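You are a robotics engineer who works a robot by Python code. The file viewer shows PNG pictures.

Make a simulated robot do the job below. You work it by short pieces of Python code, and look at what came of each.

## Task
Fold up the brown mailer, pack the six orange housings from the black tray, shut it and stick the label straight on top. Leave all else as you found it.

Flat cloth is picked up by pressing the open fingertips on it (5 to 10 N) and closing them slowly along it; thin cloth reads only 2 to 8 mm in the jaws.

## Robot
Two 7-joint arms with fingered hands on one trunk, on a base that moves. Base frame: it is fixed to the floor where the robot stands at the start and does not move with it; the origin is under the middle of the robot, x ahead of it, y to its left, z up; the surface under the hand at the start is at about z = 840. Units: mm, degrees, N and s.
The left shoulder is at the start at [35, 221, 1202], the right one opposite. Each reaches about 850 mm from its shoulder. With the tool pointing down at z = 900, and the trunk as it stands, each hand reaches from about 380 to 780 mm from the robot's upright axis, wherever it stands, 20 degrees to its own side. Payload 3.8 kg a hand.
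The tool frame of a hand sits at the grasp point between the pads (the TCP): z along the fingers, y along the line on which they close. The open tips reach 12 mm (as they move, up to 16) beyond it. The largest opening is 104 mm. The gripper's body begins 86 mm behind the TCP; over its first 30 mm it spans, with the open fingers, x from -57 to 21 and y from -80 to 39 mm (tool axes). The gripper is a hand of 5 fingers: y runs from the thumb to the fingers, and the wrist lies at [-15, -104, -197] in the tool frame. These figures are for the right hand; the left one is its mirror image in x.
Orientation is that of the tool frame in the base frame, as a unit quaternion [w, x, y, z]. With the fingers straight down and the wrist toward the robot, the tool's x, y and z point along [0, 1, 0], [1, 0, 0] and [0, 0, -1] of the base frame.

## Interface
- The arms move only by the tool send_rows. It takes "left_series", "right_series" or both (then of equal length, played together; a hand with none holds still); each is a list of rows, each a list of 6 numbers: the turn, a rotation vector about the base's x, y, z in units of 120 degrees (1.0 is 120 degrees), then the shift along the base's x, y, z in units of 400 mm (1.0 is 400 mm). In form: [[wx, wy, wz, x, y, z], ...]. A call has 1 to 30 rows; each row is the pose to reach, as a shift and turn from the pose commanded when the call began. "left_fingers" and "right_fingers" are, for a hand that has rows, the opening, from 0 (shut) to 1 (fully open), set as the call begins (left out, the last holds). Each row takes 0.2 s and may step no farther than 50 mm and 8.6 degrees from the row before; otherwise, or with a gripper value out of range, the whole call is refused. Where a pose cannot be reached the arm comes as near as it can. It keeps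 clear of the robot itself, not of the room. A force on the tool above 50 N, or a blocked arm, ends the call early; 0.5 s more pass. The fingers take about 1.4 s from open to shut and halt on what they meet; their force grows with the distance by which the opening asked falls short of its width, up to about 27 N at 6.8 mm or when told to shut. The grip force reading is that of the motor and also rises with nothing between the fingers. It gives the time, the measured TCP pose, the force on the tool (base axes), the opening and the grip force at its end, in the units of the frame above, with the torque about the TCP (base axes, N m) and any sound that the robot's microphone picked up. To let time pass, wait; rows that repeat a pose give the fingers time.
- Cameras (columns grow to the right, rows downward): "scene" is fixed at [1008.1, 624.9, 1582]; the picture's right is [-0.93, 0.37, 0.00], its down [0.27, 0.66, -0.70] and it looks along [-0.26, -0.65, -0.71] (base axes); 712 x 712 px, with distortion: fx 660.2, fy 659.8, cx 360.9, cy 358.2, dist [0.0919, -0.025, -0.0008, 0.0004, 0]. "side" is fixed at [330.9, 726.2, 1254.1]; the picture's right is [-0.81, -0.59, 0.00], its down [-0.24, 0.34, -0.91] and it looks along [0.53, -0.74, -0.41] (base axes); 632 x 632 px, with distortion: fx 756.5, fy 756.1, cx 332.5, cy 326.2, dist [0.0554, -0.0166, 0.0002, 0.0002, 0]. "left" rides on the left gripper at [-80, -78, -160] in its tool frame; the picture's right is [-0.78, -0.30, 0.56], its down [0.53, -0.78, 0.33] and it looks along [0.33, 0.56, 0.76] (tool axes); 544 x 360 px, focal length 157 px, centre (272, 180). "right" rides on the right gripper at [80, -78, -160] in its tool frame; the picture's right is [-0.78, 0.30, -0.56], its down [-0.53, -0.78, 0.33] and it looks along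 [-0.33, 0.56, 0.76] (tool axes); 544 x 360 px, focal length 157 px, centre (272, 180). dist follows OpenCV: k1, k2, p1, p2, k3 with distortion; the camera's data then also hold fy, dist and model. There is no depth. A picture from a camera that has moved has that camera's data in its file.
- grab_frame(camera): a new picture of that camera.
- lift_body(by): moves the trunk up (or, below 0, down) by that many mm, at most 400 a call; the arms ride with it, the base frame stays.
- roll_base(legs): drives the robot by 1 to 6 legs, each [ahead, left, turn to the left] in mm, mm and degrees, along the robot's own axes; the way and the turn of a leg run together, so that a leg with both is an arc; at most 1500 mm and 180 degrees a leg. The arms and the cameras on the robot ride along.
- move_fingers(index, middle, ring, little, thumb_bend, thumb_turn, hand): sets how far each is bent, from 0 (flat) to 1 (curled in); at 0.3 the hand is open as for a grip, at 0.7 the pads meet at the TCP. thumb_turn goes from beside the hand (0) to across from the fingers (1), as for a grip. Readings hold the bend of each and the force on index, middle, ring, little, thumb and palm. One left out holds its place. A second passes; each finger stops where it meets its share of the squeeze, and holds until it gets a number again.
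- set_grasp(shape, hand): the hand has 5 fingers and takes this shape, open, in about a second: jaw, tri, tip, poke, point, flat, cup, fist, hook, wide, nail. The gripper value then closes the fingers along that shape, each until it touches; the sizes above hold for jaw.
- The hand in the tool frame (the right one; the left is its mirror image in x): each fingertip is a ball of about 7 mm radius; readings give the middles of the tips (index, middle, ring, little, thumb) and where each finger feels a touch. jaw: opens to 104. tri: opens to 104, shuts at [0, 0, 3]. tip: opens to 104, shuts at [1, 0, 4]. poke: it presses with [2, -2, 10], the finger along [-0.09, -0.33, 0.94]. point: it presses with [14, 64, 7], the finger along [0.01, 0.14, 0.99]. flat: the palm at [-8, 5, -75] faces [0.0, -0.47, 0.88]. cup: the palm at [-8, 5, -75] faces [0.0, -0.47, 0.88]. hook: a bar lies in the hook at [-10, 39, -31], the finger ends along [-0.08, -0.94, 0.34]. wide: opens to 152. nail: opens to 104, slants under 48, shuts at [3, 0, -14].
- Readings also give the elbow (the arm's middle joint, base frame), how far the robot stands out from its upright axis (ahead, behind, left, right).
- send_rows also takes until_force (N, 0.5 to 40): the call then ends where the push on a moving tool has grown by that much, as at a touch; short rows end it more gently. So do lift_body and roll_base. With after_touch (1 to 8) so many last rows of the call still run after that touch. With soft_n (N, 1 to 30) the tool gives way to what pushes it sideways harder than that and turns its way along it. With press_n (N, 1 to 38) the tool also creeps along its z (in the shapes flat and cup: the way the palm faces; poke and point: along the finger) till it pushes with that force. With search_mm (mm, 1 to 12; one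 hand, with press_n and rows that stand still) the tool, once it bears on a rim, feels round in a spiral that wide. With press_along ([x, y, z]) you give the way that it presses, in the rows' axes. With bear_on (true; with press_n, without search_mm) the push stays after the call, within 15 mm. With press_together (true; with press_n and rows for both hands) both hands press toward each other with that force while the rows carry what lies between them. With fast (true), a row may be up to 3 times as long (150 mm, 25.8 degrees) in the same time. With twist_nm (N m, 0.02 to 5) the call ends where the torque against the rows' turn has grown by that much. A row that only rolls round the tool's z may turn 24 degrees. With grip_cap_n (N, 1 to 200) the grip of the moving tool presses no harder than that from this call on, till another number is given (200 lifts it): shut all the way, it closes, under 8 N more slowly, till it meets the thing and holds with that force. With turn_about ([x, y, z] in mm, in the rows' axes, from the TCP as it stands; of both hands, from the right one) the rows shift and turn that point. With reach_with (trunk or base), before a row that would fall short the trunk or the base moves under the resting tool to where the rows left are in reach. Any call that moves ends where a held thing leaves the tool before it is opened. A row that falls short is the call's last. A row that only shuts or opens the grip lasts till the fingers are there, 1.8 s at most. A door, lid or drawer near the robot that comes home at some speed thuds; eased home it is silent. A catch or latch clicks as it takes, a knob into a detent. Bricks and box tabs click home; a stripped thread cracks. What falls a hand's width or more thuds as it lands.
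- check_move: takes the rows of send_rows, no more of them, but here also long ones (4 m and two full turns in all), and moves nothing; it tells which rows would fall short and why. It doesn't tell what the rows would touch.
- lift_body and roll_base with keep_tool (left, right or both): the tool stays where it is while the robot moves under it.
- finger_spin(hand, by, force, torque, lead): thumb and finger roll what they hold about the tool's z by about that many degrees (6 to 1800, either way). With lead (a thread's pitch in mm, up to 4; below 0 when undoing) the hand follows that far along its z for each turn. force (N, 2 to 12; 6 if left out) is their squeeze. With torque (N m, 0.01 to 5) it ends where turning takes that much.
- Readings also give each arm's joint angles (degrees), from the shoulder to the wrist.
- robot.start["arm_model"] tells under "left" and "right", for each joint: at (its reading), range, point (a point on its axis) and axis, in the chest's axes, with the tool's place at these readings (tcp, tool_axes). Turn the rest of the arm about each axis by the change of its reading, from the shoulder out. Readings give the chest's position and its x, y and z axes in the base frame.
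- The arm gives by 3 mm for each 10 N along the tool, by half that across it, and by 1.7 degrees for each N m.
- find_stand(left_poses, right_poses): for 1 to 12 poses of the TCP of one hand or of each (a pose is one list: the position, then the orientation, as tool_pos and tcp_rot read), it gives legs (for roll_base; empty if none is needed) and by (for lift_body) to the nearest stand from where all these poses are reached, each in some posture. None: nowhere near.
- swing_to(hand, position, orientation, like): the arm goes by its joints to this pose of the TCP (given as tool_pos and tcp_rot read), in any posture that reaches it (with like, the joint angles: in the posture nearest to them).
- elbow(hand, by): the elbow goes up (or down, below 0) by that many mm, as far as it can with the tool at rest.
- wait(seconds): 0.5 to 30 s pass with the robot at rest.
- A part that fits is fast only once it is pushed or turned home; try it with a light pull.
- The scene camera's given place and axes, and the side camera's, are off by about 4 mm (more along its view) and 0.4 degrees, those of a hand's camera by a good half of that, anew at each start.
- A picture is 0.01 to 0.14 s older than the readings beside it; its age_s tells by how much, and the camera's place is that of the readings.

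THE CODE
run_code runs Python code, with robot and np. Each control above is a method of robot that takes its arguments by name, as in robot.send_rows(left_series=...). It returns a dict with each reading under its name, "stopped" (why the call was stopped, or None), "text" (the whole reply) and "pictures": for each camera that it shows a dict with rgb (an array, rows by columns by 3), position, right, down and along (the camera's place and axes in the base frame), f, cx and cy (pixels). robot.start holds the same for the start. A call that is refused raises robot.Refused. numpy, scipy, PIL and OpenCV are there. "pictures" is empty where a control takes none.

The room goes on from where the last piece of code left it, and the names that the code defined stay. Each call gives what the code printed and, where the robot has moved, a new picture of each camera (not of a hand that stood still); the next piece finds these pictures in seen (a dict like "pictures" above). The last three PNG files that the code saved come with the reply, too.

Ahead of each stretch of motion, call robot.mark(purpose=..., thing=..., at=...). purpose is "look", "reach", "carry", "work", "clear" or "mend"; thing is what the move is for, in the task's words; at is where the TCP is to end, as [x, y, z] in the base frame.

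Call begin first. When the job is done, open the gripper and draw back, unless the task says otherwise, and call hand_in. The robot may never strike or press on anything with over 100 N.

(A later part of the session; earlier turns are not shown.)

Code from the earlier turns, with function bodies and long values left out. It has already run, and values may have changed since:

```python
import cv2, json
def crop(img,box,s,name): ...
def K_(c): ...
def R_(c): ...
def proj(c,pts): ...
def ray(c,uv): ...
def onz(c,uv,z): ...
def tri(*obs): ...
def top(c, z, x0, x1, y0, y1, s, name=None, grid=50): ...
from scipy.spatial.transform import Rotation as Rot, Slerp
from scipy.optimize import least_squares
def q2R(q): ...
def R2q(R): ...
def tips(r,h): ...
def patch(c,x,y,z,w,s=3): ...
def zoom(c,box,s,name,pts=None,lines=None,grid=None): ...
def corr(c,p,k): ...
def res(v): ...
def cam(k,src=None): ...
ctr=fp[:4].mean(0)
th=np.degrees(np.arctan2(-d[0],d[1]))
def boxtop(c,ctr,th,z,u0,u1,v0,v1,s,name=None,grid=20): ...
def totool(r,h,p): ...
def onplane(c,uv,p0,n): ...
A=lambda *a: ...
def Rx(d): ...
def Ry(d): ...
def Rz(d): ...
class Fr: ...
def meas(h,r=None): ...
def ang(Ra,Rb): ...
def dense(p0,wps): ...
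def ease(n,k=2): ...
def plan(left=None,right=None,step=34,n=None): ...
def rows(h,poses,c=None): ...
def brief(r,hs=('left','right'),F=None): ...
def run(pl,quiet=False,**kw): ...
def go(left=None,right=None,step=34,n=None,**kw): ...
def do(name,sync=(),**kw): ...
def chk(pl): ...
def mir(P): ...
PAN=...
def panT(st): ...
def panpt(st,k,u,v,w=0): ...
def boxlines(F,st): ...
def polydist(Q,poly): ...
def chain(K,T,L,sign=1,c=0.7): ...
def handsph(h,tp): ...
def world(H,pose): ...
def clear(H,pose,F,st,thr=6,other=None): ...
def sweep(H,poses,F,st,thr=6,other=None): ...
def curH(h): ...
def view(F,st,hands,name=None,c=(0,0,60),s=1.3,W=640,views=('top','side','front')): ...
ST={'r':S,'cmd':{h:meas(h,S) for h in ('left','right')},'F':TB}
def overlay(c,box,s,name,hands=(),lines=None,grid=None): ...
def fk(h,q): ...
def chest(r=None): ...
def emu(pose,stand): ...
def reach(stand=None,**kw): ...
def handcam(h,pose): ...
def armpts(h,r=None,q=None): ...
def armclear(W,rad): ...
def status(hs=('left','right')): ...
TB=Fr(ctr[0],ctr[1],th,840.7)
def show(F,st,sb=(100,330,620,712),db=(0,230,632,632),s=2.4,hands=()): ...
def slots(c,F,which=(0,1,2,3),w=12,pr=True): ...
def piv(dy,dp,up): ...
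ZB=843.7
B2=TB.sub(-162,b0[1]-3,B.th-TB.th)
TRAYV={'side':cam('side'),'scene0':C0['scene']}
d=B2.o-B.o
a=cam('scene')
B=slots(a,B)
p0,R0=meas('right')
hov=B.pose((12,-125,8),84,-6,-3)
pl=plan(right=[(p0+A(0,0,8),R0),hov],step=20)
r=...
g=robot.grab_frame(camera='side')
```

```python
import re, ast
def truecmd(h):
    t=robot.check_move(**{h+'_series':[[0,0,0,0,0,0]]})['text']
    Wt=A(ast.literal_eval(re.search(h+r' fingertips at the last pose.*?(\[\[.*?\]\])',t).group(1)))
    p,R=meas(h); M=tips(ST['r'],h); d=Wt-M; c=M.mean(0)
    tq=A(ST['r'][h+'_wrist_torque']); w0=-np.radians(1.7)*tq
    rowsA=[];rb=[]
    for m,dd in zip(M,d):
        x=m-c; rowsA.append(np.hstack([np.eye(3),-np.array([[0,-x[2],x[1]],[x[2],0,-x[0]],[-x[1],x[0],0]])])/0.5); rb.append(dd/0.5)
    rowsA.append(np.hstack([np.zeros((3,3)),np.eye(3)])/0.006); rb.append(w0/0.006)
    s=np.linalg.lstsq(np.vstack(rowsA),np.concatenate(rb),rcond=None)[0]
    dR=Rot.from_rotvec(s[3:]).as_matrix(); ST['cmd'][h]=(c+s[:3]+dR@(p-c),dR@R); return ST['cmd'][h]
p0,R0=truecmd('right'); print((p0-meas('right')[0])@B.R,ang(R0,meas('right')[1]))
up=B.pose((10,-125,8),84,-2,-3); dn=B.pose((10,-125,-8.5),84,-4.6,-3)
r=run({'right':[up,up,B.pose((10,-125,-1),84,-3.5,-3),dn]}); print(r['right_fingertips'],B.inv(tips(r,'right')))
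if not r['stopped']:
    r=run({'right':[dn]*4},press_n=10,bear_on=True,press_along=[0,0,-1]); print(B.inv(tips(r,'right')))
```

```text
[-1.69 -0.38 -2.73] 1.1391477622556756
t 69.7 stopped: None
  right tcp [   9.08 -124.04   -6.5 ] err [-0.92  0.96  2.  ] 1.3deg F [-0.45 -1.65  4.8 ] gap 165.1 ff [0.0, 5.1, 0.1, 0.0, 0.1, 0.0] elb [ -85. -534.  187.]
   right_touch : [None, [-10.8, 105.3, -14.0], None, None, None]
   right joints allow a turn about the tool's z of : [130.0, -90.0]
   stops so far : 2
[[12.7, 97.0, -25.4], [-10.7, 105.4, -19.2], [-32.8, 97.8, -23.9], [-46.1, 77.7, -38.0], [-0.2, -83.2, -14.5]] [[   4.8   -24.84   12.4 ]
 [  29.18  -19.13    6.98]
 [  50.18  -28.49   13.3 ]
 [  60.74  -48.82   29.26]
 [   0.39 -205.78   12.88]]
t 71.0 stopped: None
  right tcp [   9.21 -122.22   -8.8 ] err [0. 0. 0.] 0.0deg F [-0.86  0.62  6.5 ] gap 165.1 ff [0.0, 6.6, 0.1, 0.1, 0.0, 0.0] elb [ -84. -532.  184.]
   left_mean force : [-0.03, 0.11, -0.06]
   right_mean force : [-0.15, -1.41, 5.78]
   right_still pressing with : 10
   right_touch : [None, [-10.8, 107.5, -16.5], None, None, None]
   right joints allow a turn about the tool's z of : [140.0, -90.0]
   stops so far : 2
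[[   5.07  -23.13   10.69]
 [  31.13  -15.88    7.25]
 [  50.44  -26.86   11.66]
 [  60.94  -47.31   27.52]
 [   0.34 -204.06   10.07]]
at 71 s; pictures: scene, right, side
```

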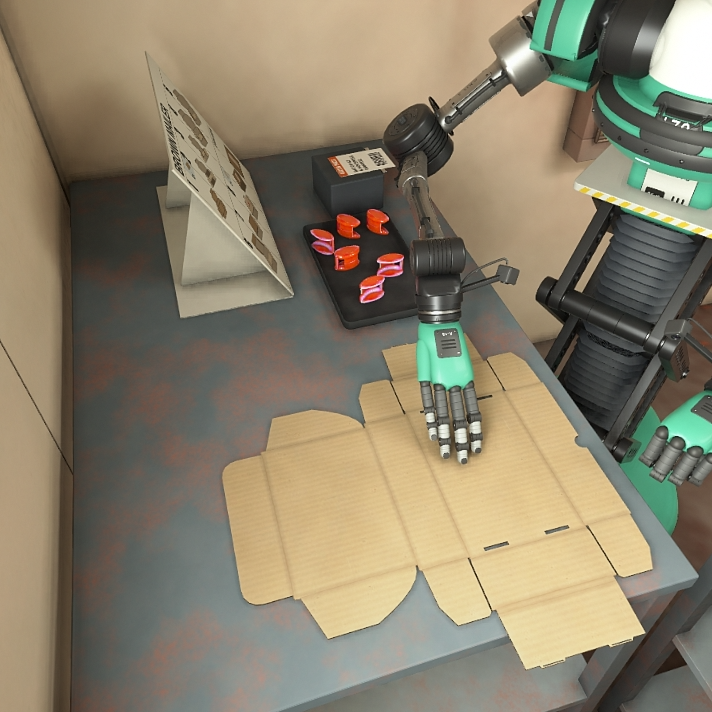

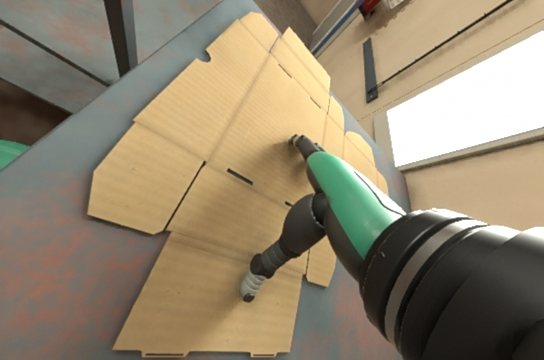

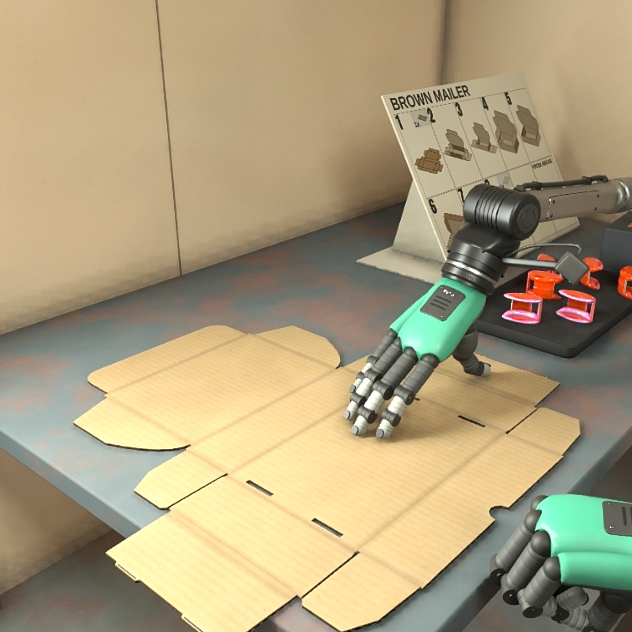

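```python
B=slots(cam('scene'),B); b0=TB.inv(B.o); t0=B.th-TB.th
B2=TB.sub(-168,30,7)
p0,R0=ST['cmd']['right']; loc=B.inv(p0); Rl=B.R.T@R0
poses=[]
for t in ease(10):
    F=TB.sub(b0[0]+(-168-b0[0])*t,b0[1]+(30-b0[1])*t,t0+(7-t0)*t); poses.append((F.p(loc),F.R@Rl))
robot.mark(purpose='carry',thing='brown mailer: front wall over the bench edge',at=list(poses[-1][0]))
ST['F']=B2
r=run({'right':poses},press_n=11,bear_on=True,press_along=[0,0,-1]); status(['right'])
a=cam('scene'); B=slots(a,B2); B=slots(a,B); print(B,TB.inv(B.o),B.th-TB.th); ST['F']=B
print(B.inv(tips(r,'right')))
a,b=show(B,{},sb=(200,330,712,712))
```

```text
slots [[39.5, 113.5], [-41.2, 113.9]]
t 73.5 stopped: None
  right tcp [  15.44 -124.31  -10.1 ] err [0. 0. 0.] 0.0deg F [ 4.23  0.84 11.9 ] gap 168.9 ff [0.1, 10.0, 0.0, 0.0, 2.6, 0.0] elb [-100. -528.  182.]
   right_still pressing with : 11
   right_touch : [None, [-16.2, 108.3, -16.9], None, None, [-0.2, -84.1, -9.8]]
   right joints allow a turn about the tool's z of : [130.0, -120.0]
   stops so far : 2
  right q [46.4, 35.7, -56.3, 97.2, 55.4, -59.9, -11.0] {'disp': 63}
slots []
slots []
Fr(604.7,203.6,2.17,840.7) [-168.   30.    0.] 7.0
[[  13.07  -23.47   13.46]
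 [  42.8   -17.52    8.02]
 [  57.67  -29.64   11.48]
 [  67.8   -50.34   27.24]
 [   6.46 -206.73   10.  ]]
at 73 s; pictures: scene, right, side, a.png, b.png
```

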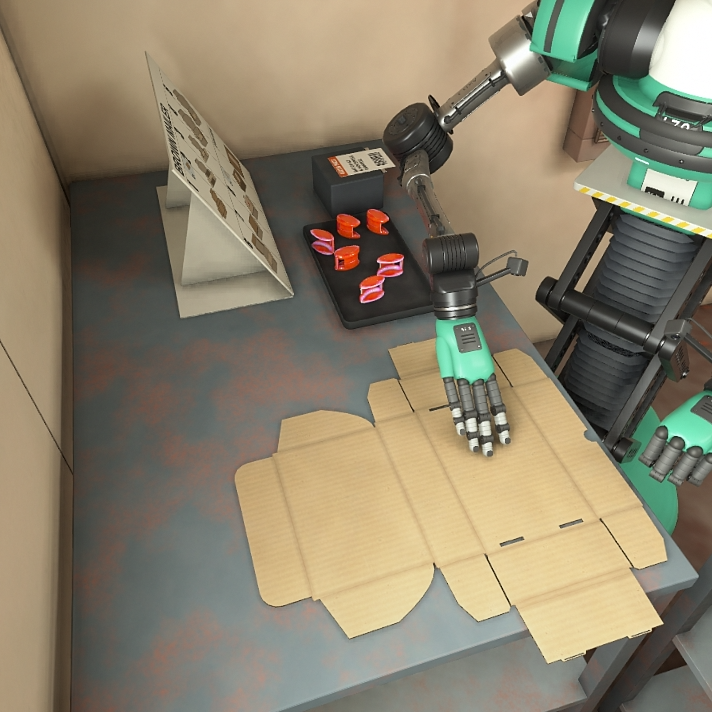

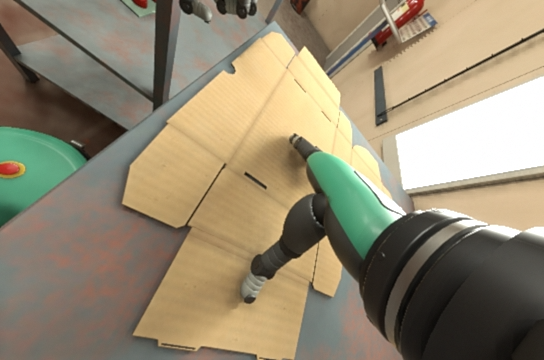

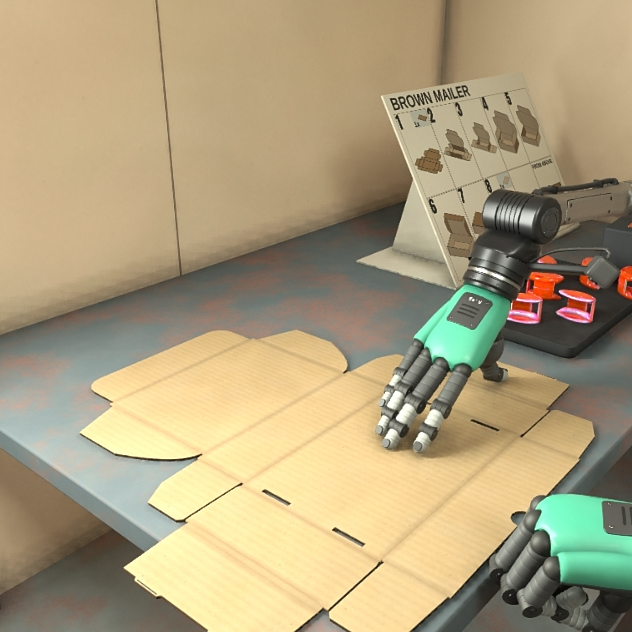

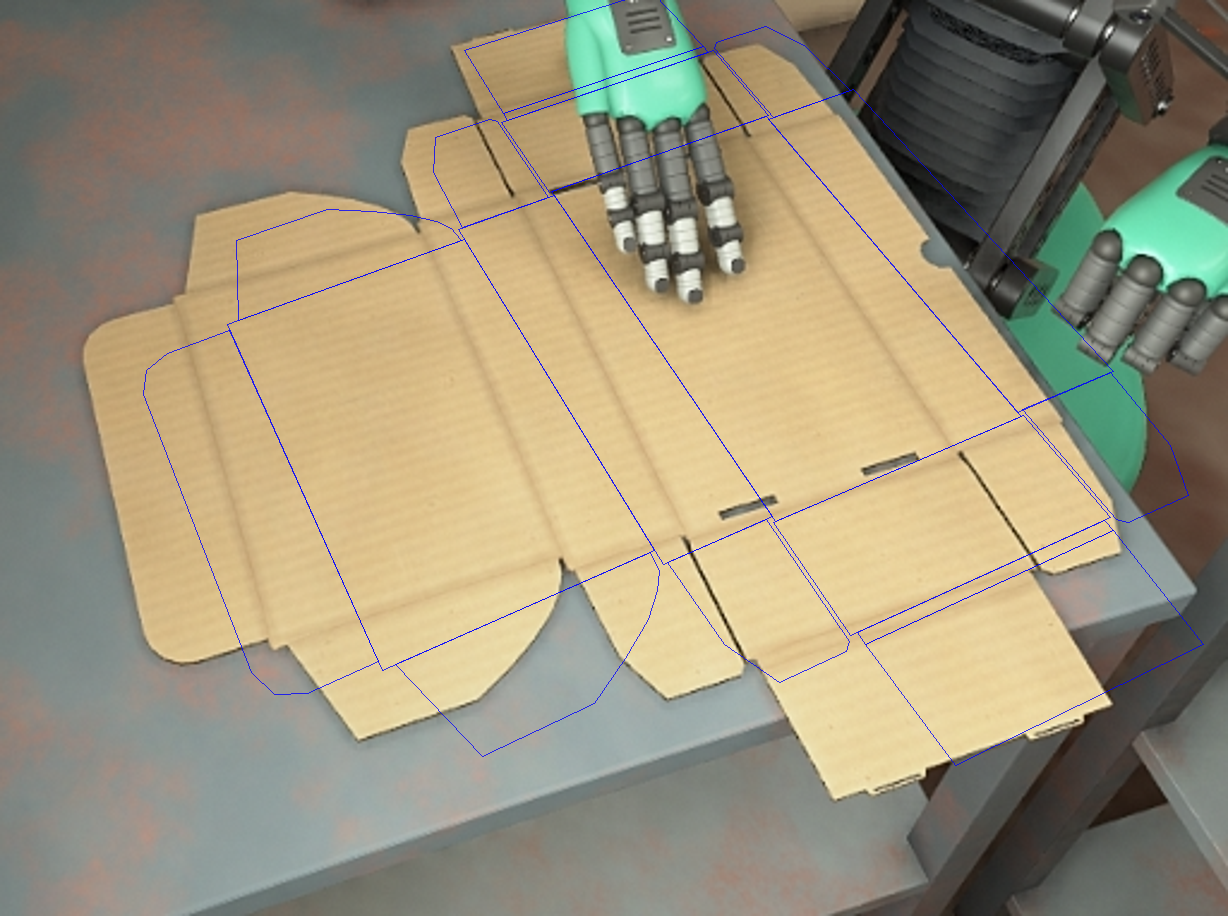

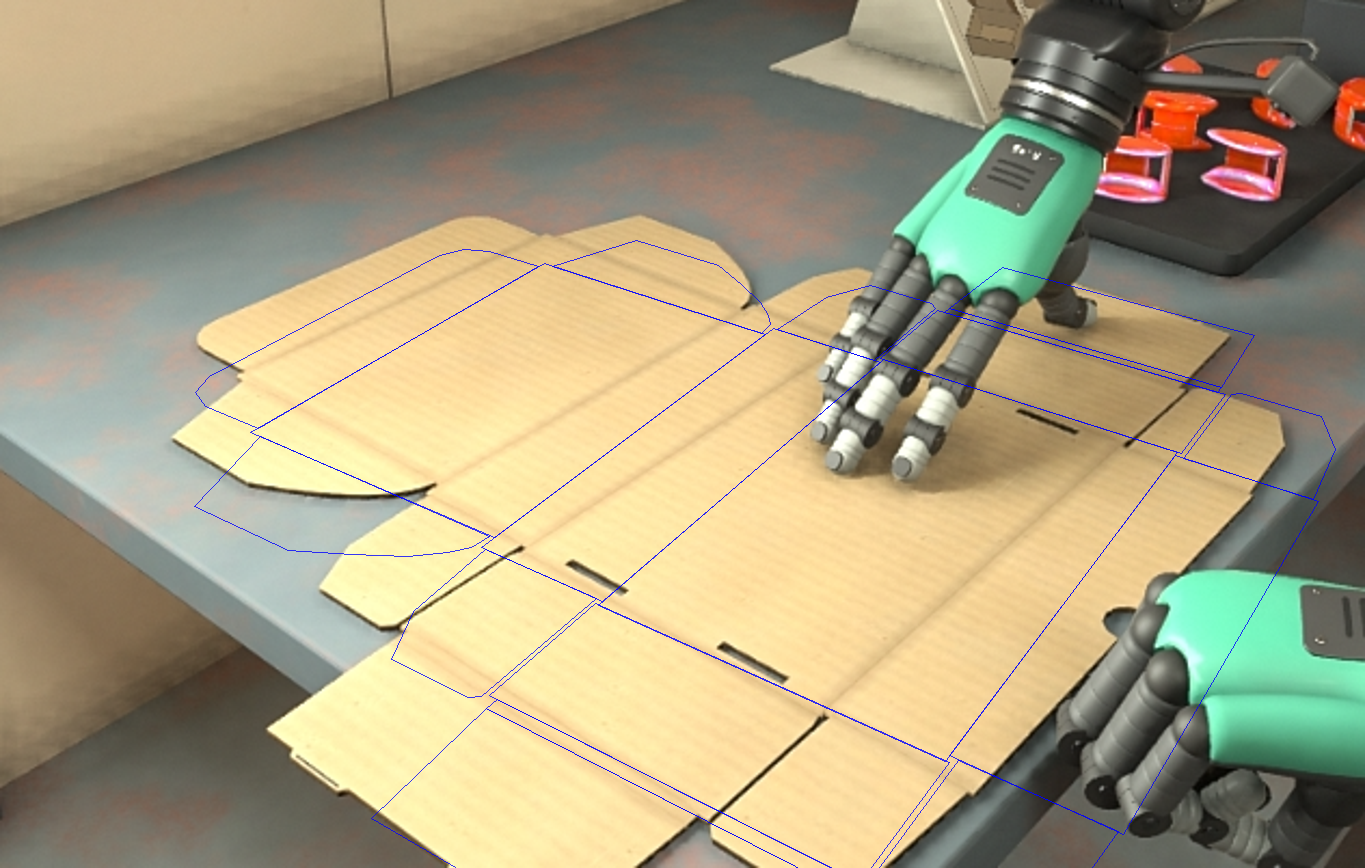

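```python
a=cam('scene'); B=slots(a,TB.sub(-135,33,2)); B=slots(a,B); print(B,TB.inv(B.o),B.th-TB.th); ST['F']=B
print(B.inv(tips(ST['r'],'right')))
p0,R0=meas('right'); ST['cmd']['right']=(p0,R0)
tt=A(0,-84,-10); tm=A(-14,108,-17); pt=p0+R0@tt; pm=p0+R0@tm
R1=R0@Rx(-0.9); p1=pm-R1@tm; pt=p1+R1@tt
poses=[]
for t in ease(11):
    R=Rz(12*t)@R1; poses.append((pt-TB.R[:,0]*28*t-R@tt,R))
robot.mark(purpose='carry',thing='brown mailer: front wall over the bench edge',at=list(poses[-1][0]))
r=run({'right':poses},press_n=12,bear_on=True,press_along=[0,0,-1]); status(['right'])
a=cam('scene')
boxtop(a,TB.o,TB.th,ZB,-360,60,-270,300,2,'c.png')
```

```text
slots [[42.8, 112.6], [-38.3, 113.9]]
slots [[40.5, 111.6], [-40.6, 111.6]]
Fr(638.3,205.4,-3.73,840.7) [-134.6    34.63    0.  ] 1.1002458568953406
[[ -18.07  -25.99   13.46]
 [  10.89  -17.01    8.02]
 [  26.93  -27.54   11.48]
 [  39.13  -47.09   27.24]
 [  -5.81 -208.95   10.  ]]
t 76.2 stopped: None
  right tcp [ -51.86 -125.88  -12.5 ] err [0. 0. 0.] 0.0deg F [ 1.53 -1.9  13.2 ] gap 166.7 ff [1.2, 5.9, 0.1, 0.1, 5.8, 0.0] elb [ -85. -547.  180.]
   right_still pressing with : 12
   right_touch : [[11.2, 96.5, -18.9], [-7.7, 109.1, -17.4], None, None, [-2.3, -83.9, -11.3]]
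   right joints allow a turn about the tool's z of : [130.0, -160.0]
   stops so far : 2
  right q [45.6, 36.2, -58.2, 101.3, 60.9, -60.9, -20.6] {'disp': 60}
at 76 s; pictures: scene, right, side, c.png
```

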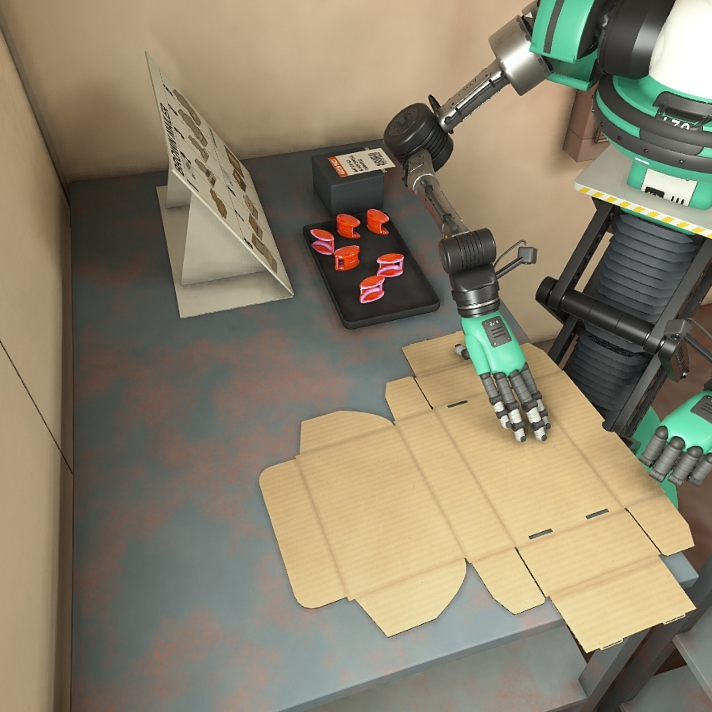

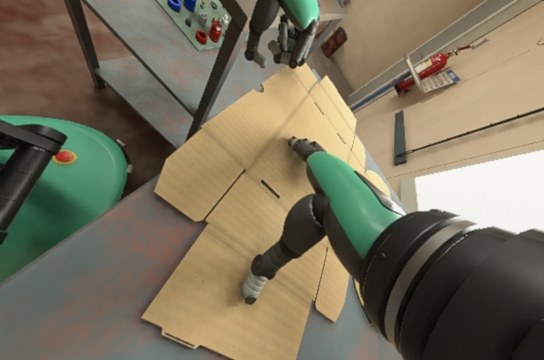

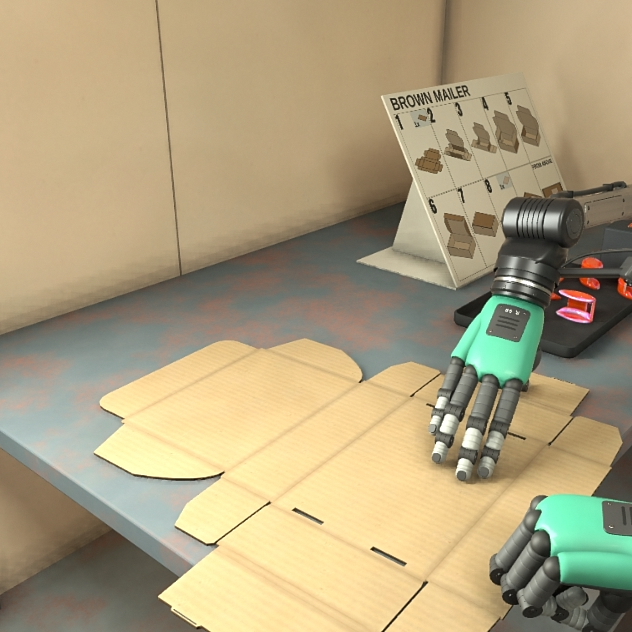

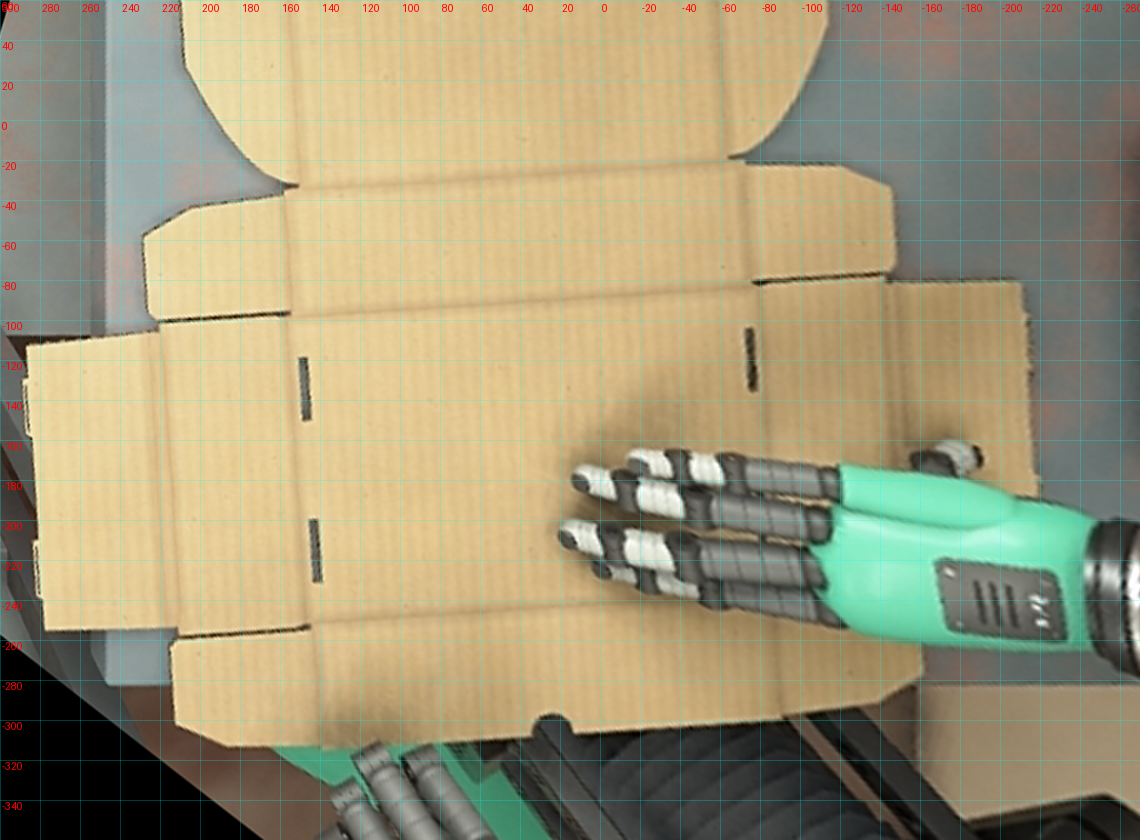

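```python
a=cam('scene'); B=slots(a,TB.sub(-167,34,3.8)); B=slots(a,B); print(B,TB.inv(B.o),B.th-TB.th); ST['F']=B
print(B.inv(tips(ST['r'],'right')))
def gocont(step=30,**kw):
    ex={k:v for k,v in kw.items() if k not in('left','right')}; w={k:list(v) for k,v in kw.items() if k in('left','right')}
    r=go(step=step,**w,**ex)
    if r['stopped'] and 'held thing left' in r['stopped']:
        for h in w:
            if len(w[h])>1 and np.linalg.norm(meas(h)[0]-w[h][0][0])<4: w[h]=w[h][1:]
        r=go(step=step,**w,**ex)
    return r
p0,R0=truecmd('right'); pm,Rm=meas('right')
yaw=np.degrees(np.arctan2(*(B.R.T@Rm[:,1])[[1,0]])); print(yaw)
R1=Rz(86-yaw)@Rm@Rx(0.4); tgt=(B.p(16,-128,-8.5),R1)
TH=A(ST['r']['left_fingertips'][4])
def farc(t,r,v=97,off=9.2): 
    t=np.radians(t); return (-76.5-r*np.cos(t)-off*np.sin(t),v,2.3+r*np.sin(t)-off*np.cos(t))
under=B.pose((-130.5,97,-10),10,25,tip=TH)
robot.mark(purpose='reach',thing='brown mailer: front wall, with the right hand holding the base',at=list(under[0]))
r=gocont(step=16,right=[(pm+A(0,0,10),Rm),(tgt[0]+A(0,0,7),R1),tgt])
truecmd('right')
r=run({'right':[ST['cmd']['right']]*4},press_n=13,bear_on=True,press_along=[0,0,-1])
ST['cmd']['left']=meas('left')
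B=slots(cam('scene'),B); ST['F']=B; print(B.inv(tips(r,'right')))
under=B.pose((-130.5,97,-10),10,25,tip=TH)
ths=np.arange(0,121,10); rs=np.interp(ths,[0,15,45],[53.5,53.5,46])
arc=[B.pose(farc(t,r_),10,25,tip=TH) for t,r_ in zip(ths,rs)]
sweep(curH('left'),[under]+arc,B,[{}]+[{'front':t} for t in ths],thr=8,other=(curH('right'),meas('right')))
chk({'left':[under]+arc})
view(B,{'front':120},[(curH('right'),meas('right')),(curH('left'),arc[-1]),(curH('left'),under)],'a.png',c=(-80,0,60),s=1.2)
```

```text
slots [[40.1, 111.3], [-41.1, 111.4], [39.8, -112.4]]
slots [[40.5, 111.8], [-40.5, 111.7], [40.7, -111.9]]
Fr(605.3,207.1,-1.18,840.7) [-167.69   33.53    0.  ] 3.65894351266211
[[ -51.81  -29.47    7.78]
 [ -35.37  -14.77    5.63]
 [  -9.4   -21.9     9.24]
 [   6.11  -39.1    24.84]
 [  -9.32 -207.06    8.08]]
99.37299693821905
t 77.3 stopped: stopped in row 4 (right hand): the held thing left the tool; the commanded pose is now the measured one
  right tcp [ -23.5  -125.44   -4.8 ] err [0. 0. 0.] 0.0deg F [-0.39 -0.31  0.1 ] gap 166.1 ff [0.0, 0.0, 0.0, 0.0, 0.0, 0.1] elb [ -72. -540.  185.]
   right joints allow a turn about the tool's z of : [130.0, -160.0]
   stops so far : 2
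   stopped in row 4 (right hand) : the held thing left the tool; the commanded pose is now the measured one
t 79.2 stopped: None
  right tcp [  15.55 -127.44   -7.1 ] err [-0.45  0.56  1.4 ] 0.3deg F [-0.07 -1.5   1.1 ] gap 166.1 ff [0.1, 1.0, 0.0, 0.1, 0.0, 0.0] elb [ -75. -541.  179.]
   right_touch : [None, [-10.5, 107.6, -13.8], None, None, None]
   right joints allow a turn about the tool's z of : [130.0, -160.0]
   stops so far : 2
t 80.2 stopped: None
  right tcp [  16.62 -126.11  -11.3 ] err [0. 0. 0.] 0.0deg F [-0.34 -2.71 13.1 ] gap 166.6 ff [0.0, 7.9, 0.0, 0.1, 5.0, 0.0] elb [ -76. -543.  180.]
   left_mean force : [0.06, 0.18, 0.22]
   right_mean force : [-0.6, -0.34, 7.56]
   right_still pressing with : 13
   right_touch : [None, [-11.1, 107.5, -15.2], None, None, [-0.3, -83.6, -10.2]]
   right joints allow a turn about the tool's z of : [130.0, -150.0]
   stops so far : 2
slots [[41.1, 111.7], [-39.7, 111.8]]
[[  10.93  -27.7     9.96]
 [  32.92  -18.98    6.26]
 [  53.94  -30.07   11.69]
 [  64.99  -50.52   27.16]
 [  10.27 -209.93    7.49]]
near: {'thumbM-front': (3.0, 1), 'thumbD-front': (-1.5, 1), 'indexD-front': (5.2, 8), 'indexM-front': (7.5, 10)}
check: every row is in reach
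left fingertips at the last pose, as now bent (base frame): [[546.0, 303.0, 920.0], [552.0, 317.0, 928.0], [544.0, 332.0, 934.0], [538.0, 342.0, 940.0], [545.0, 306.0, 889.0]]
at 80 s; pictures: scene, right, side, a.png
```

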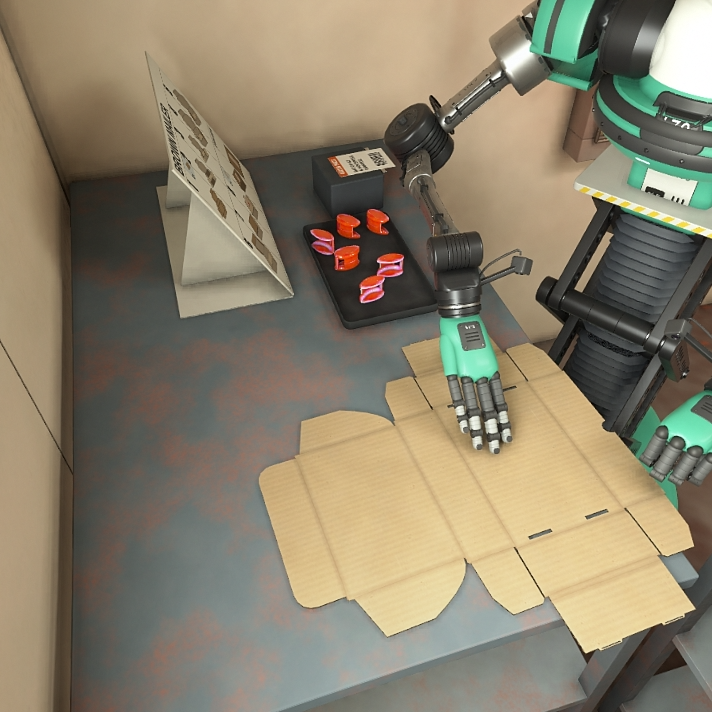

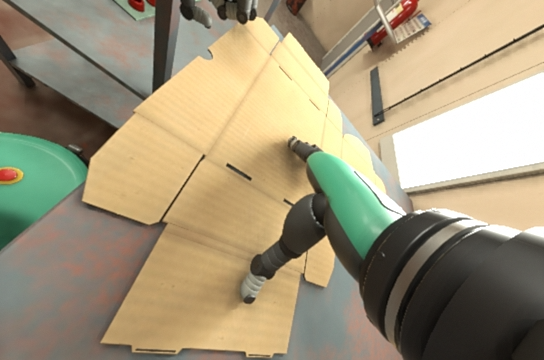

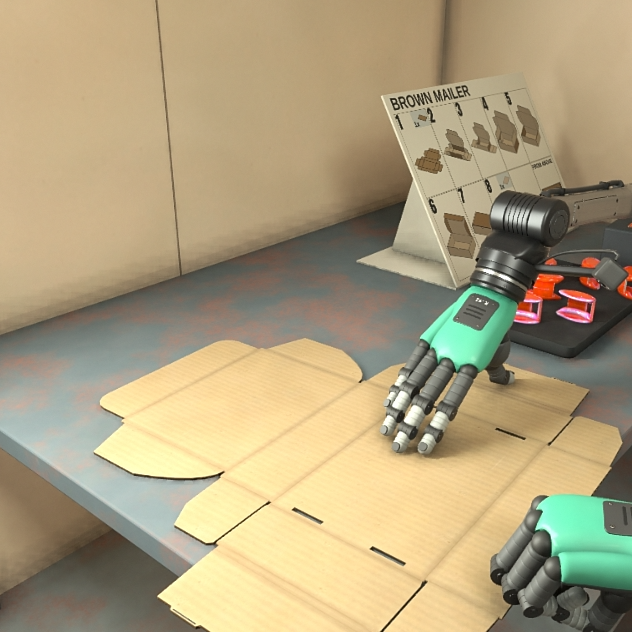

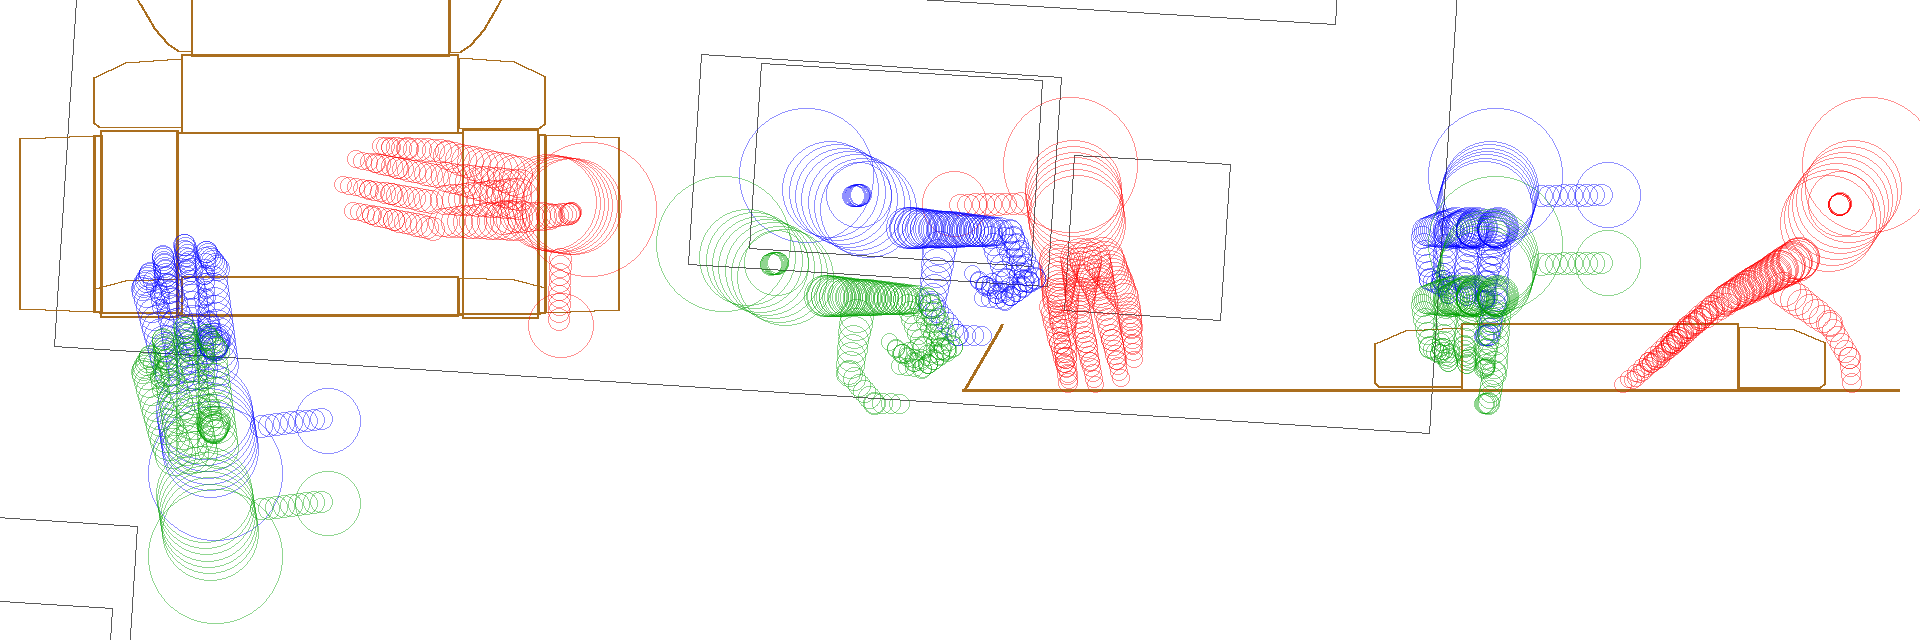

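```python
robot.mark(purpose='work',thing='brown mailer: fold the front wall up',at=list(arc[-1][0]))
pl=plan(left=[under],n=3); pl['left']+=arc[1:6]
r=run(pl); status(['left'])
a,b=show(B,{'front':50},sb=(400,330,712,712),db=(200,330,632,632),s=3)
```

```text
t 82.3 stopped: None
  left tcp [-83.79 106.69  29.4 ] err [-1.46  3.35 -1.1 ] 0.1deg F [-3.05  2.24 -4.5 ] gap 17.4 ff [0.0, 0.1, 0.1, 0.0, 5.4, 0.1] elb [-591.   97.  167.]
   left_touch : [None, None, None, None, [-1.0, -26.3, -17.8]]
   right_still pressing with : 13
   right_touch : [[12.2, 97.5, -18.9], [-12.2, 107.0, -15.8], None, None, [0.1, -84.8, -10.4]]
   left joints allow a turn about the tool's z of : [20.0, -110.0]
   stops so far : 2
  left q [9.6, 50.3, -24.7, 115.6, 22.2, -34.4, 28.2] {'board1': 61, 'board2': 30, 'board3': 31}
at 82 s; pictures: scene, right, left, side, a.png, b.png
```

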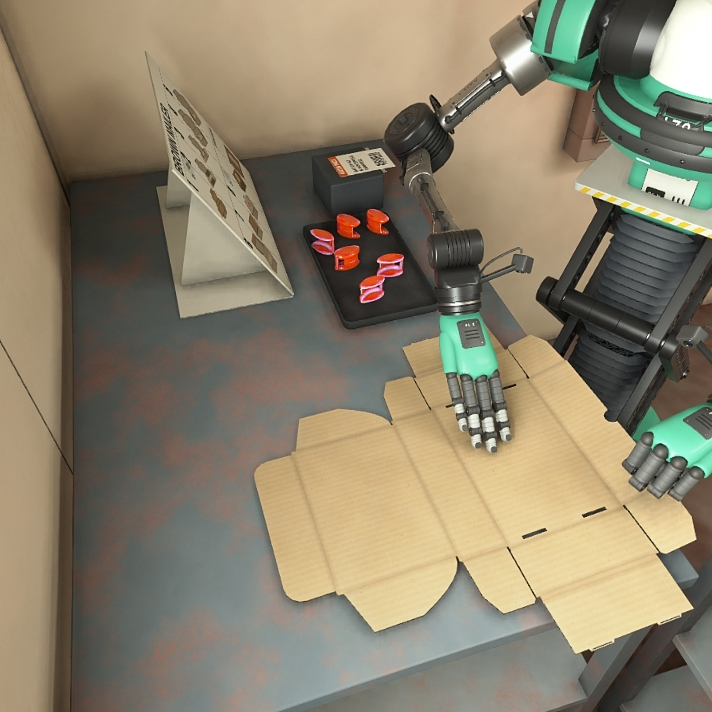

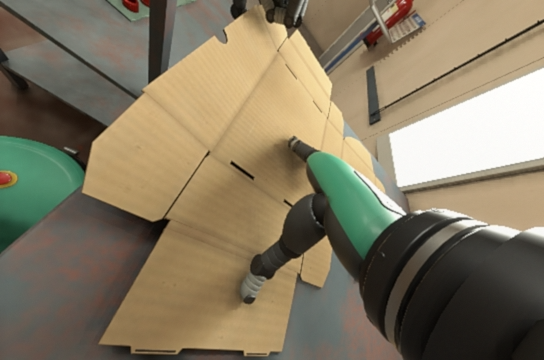

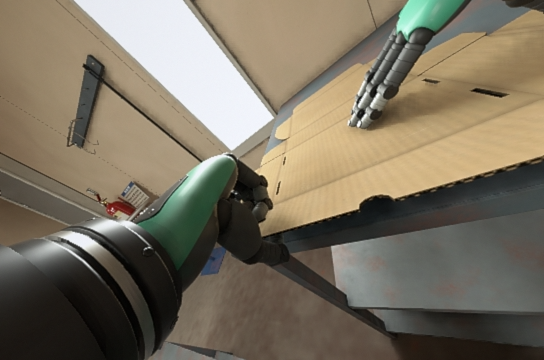

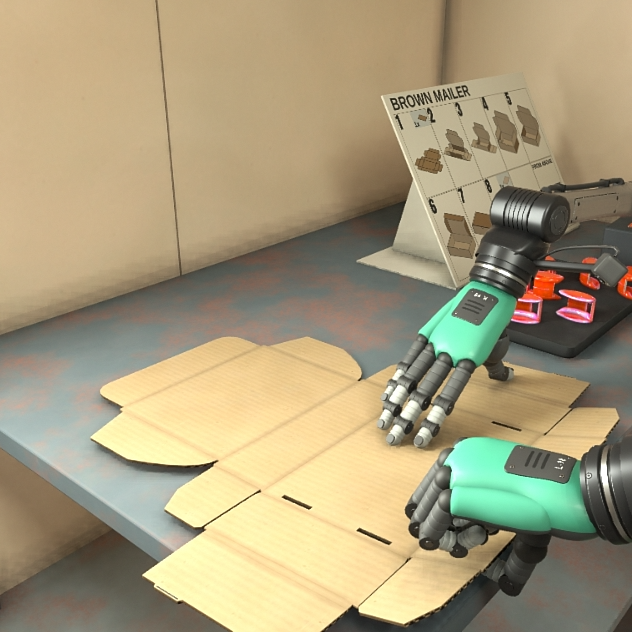

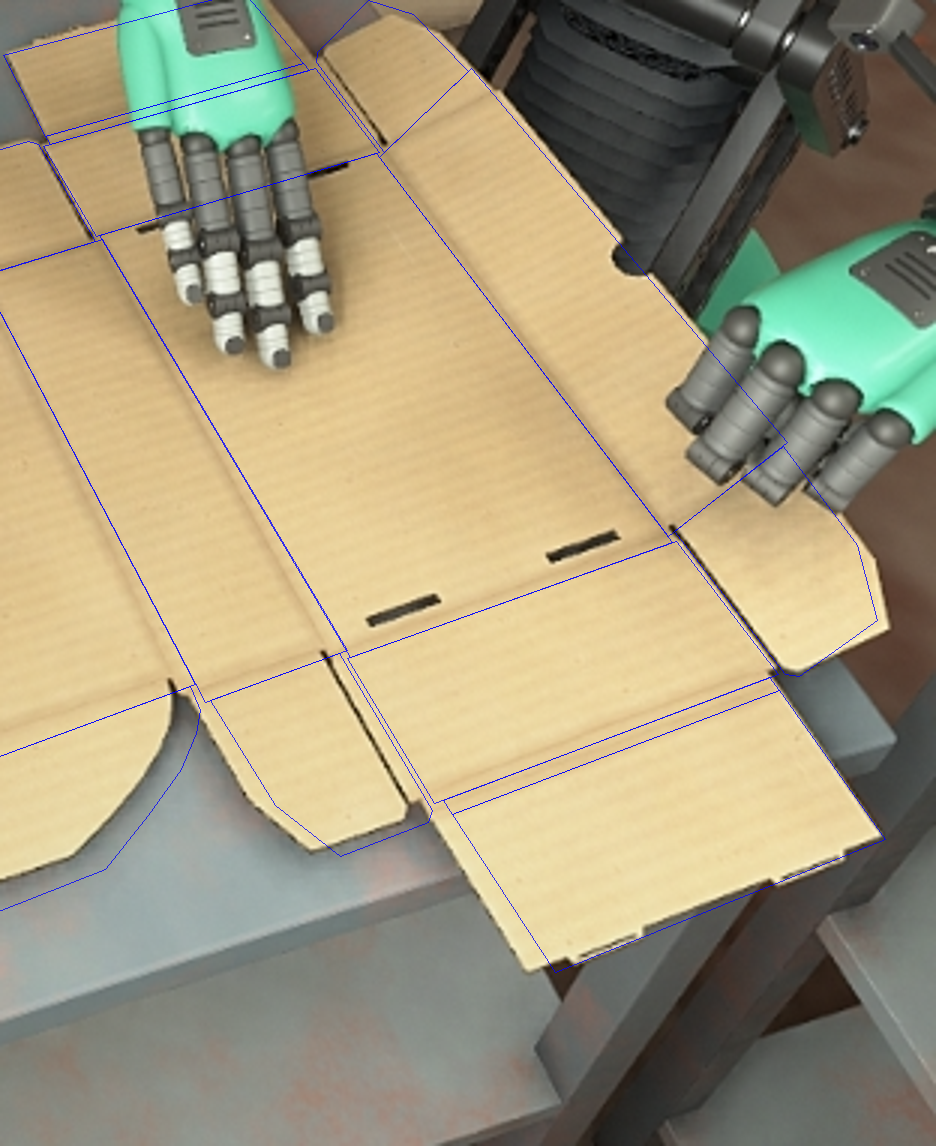

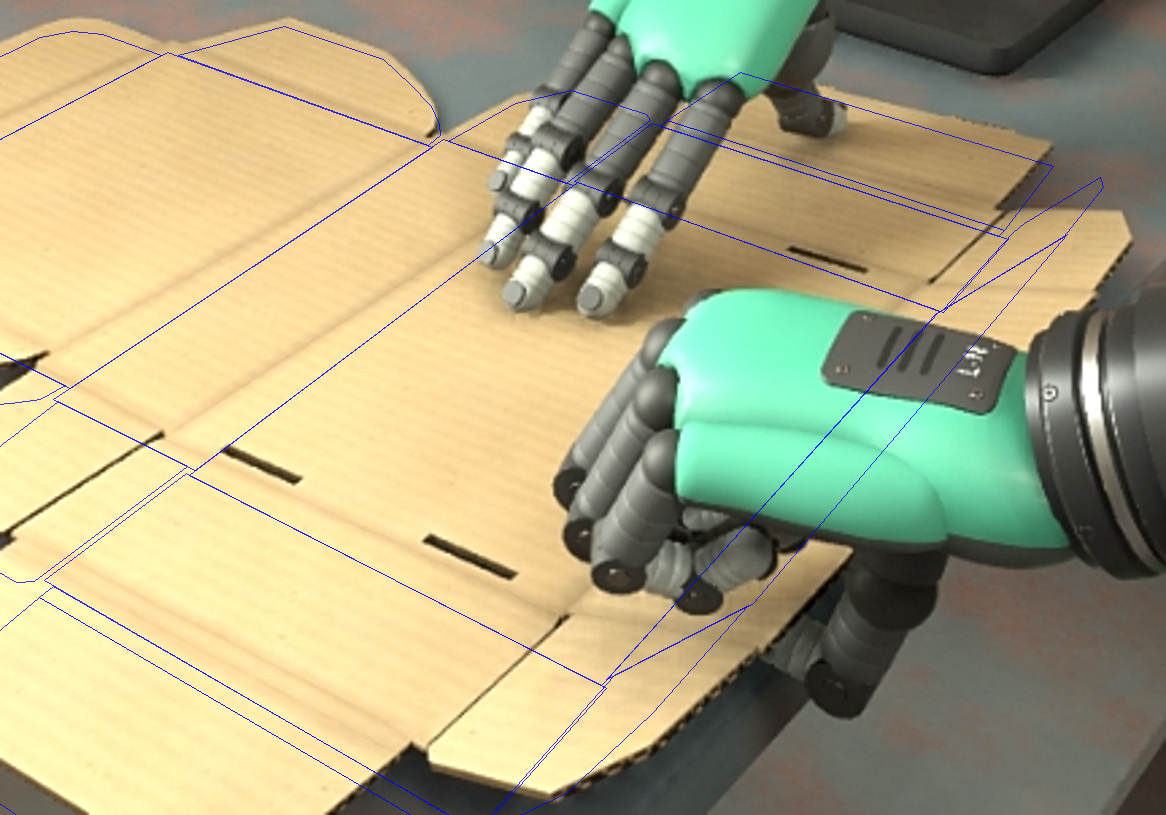

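```python
lib2=r'''
from scipy.ndimage import map_coordinates
TB=Fr(ctr[0],ctr[1],th,842.0)
class Fr6(Fr):
    def __init__(s,v): s.o=A(v[:3]); s.th=v[3]; s.v=A(v); s.R=Rz(v[3])@Ry(v[4])@Rx(v[5])
    def __repr__(s): return 'Fr6(%s)'%np.round(s.v,1).tolist()
    def flat(s): return Fr(s.o[0],s.o[1],s.th,842.0)
def edgesamples(st):
    out=[]
    for k,(par,o,ax,poly) in PAN.items():
        if k.startswith('br'): continue
        for a_,b_ in zip(poly,poly[1:]+poly[:1]):
            a_,b_=A(a_),A(b_); L=np.linalg.norm(b_-a_); hinge=None
            for k2,(p2,o2,ax2,_) in PAN.items():
                if p2 is None or (k2!=k and p2!=k): continue
                j=0 if ax2[0]==0 else 1
                if abs(a_[j]-o2[j])<.1 and abs(b_[j]-o2[j])<.1: hinge=k2
            if hinge is not None:
                an=abs(st.get(hinge,0))+(abs(st.get('in'+hinge[2:],0)) if hinge.startswith('br') else 0)
                if an<35 or hinge!=k and not hinge.startswith('br'): continue
            n=max(1,int(L/9))
            for t in (np.arange(n)+.5)/n: out.append((k,a_+(b_-a_)*t,(b_-a_)/L))
    for su in (1,-1):
        for sv in (1,-1):
            for t in (30,37,44,51):
                for vv in (109.3,114): out.append(('base',A(su*t,sv*vv),A(1,0)))
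    return out
def samplepos(F,st,sm):
    T=panT(st); ks=[s[0] for s in sm]; Q=np.array([(s[1][0],s[1][1],0) for s in sm]); Dd=np.array([(s[2][0],s[2][1],0) for s in sm])
    Rr=np.array([T[k][0] for k in ks]); tt=np.array([T[k][1] for k in ks])
    return F.p(np.einsum('nij,nj->ni',Rr,Q)+tt),np.einsum('nij,nj->ni',Rr,Dd)@F.R.T
def visible(c,F,st,Pw,sph):
    o=F.inv(c['position']); Q=F.inv(Pw); d=Q-o; vis=np.ones(len(Q),bool)
    for k,(R,t) in panT(st).items():
        ol=(o-t)@R; dl=d@R; s=-ol[2]/np.where(abs(dl[:,2])<1e-6,1e-6,dl[:,2]); hit=ol+dl*s[:,None]; hit[:,2]=0
        vis&=~((s>0)&((1-s)*np.linalg.norm(d,axis=1)>4)&(polydist(hit,PAN[k][3])<1e-6))
    for W,rad in sph:
        dd=Pw-c['position']; L=np.linalg.norm(dd,axis=1); dd=dd/L[:,None]; w=W-c['position']; t=dd@w.T
        vis&=~(((np.sum(w*w,1)[None]-t*t)<(rad[None]+3)**2)&(t<L[:,None])&(t>0)).any(1)
    return vis
def fitbox(F,st,free,cs=None,tilt=False,pos=True,wins=(9,6,4,3,2),sig=15):
    cs=cs or [cam('scene'),cam('side')]
    sph=[(world(curH(h),meas(h)),curH(h)[2]) for h in ('left','right')]+[armpts(h) for h in ('left','right')]
    v6=A(getattr(F,'v',[F.o[0],F.o[1],842.0,F.th,0,0])); ix=([0,1,3] if pos else [])+([2,4,5] if tilt else [])
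    x0=np.concatenate([v6[ix],[st.get(k,0) for k in free]]); x=x0.copy()
    def un(x):
        v=v6.copy(); v[ix]=x[:len(ix)]; s=dict(st); s.update(dict(zip(free,x[len(ix):]))); return Fr6(v),s
    ims=[cv2.GaussianBlur(c['rgb'].astype(np.float32),(0,0),0.7) for c in cs]
    for win in wins:
        Fx,s=un(x); sm=edgesamples(s); Pw,Dw=samplepos(Fx,s,sm); ob=[]
        for c,im in zip(cs,ims):
            uv=proj(c,Pw); tg=proj(c,Pw+Dw)-uv; tg/=np.linalg.norm(tg,axis=1)[:,None]+1e-9; nn=np.stack([-tg[:,1],tg[:,0]],1)
            ok=visible(c,Fx,s,Pw,sph)&(uv>3).all(1)&(uv[:,0]<im.shape[1]-4)&(uv[:,1]<im.shape[0]-4)
            ds=np.arange(-win-.5,win+.51,.5); g=uv[:,None]+nn[:,None]*ds[None,:,None]
            val=np.stack([sum(map_coordinates(im[...,j],[g[...,1]+e*tg[:,None,1],g[...,0]+e*tg[:,None,0]],order=1,mode='nearest') for e in(-1.5,0,1.5))/3 for j in range(3)],-1)
            gr=np.linalg.norm(val[:,2:]-val[:,:-2],axis=-1); sc=np.minimum(gr,45)*np.exp(-.5*(ds[1:-1]/(win*.8))**2)+gr*.1; j=sc.argmax(1); ok&=gr[np.arange(len(j)),j]>7
            ob.append((c,ok,uv+nn*ds[1:-1][j][:,None],nn))
        def res(x):
            Fx,s=un(x); Pw,_=samplepos(Fx,s,sm)
            return np.concatenate([((proj(c,Pw[ok])-q[ok])*nn[ok]).sum(1) for c,ok,q,nn in ob]+[(x-x0)/sig])
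        so=least_squares(res,x,loss='cauchy',f_scale=max(1,win/4),max_nfev=12); x=so.x
    Fx,s=un(x); e=np.abs(so.fun); print(Fx,{k:round(float(s[k]),1) for k in free},'med',np.median(e).round(2),'n',len(e))
    return Fx,s
'''
exec(lib2)
B=Fr(B.o[0],B.o[1],B.th,842.0); ST['F']=B
pk=[('base',(40.7,111.6),(534,534),(297,501)),('base',(-40.7,111.6),(594,513.5),(373.5,536))]
for k,q,u0,u1 in pk: print(q,B.inv(tri((a,u0),(b,u1))[0]))
F6,s6=fitbox(Fr6([B.o[0]+3,B.o[1]-3,851,B.th-1.5,2,4]),{'front':15,'outR':3},['front','outR','back','outL','feL'],tilt=True,cs=[a,b])
a,b=show(F6,s6,sb=(230,310,712,712),db=(80,300,632,632),s=2.6)
```

```text
(40.7, 111.6) [ 51.42 112.94  11.67]
(-40.7, 111.6) [-29.15 116.42  17.77]
Fr6([613.2, 209.4, 852.5, -3.0, 4.2, 1.7]) {'front': 15.8, 'outR': 1.5, 'back': 4.2, 'outL': -0.0, 'feL': 0.5} med 0.02 n 480
at 82 s; pictures: a.png, b.png
```

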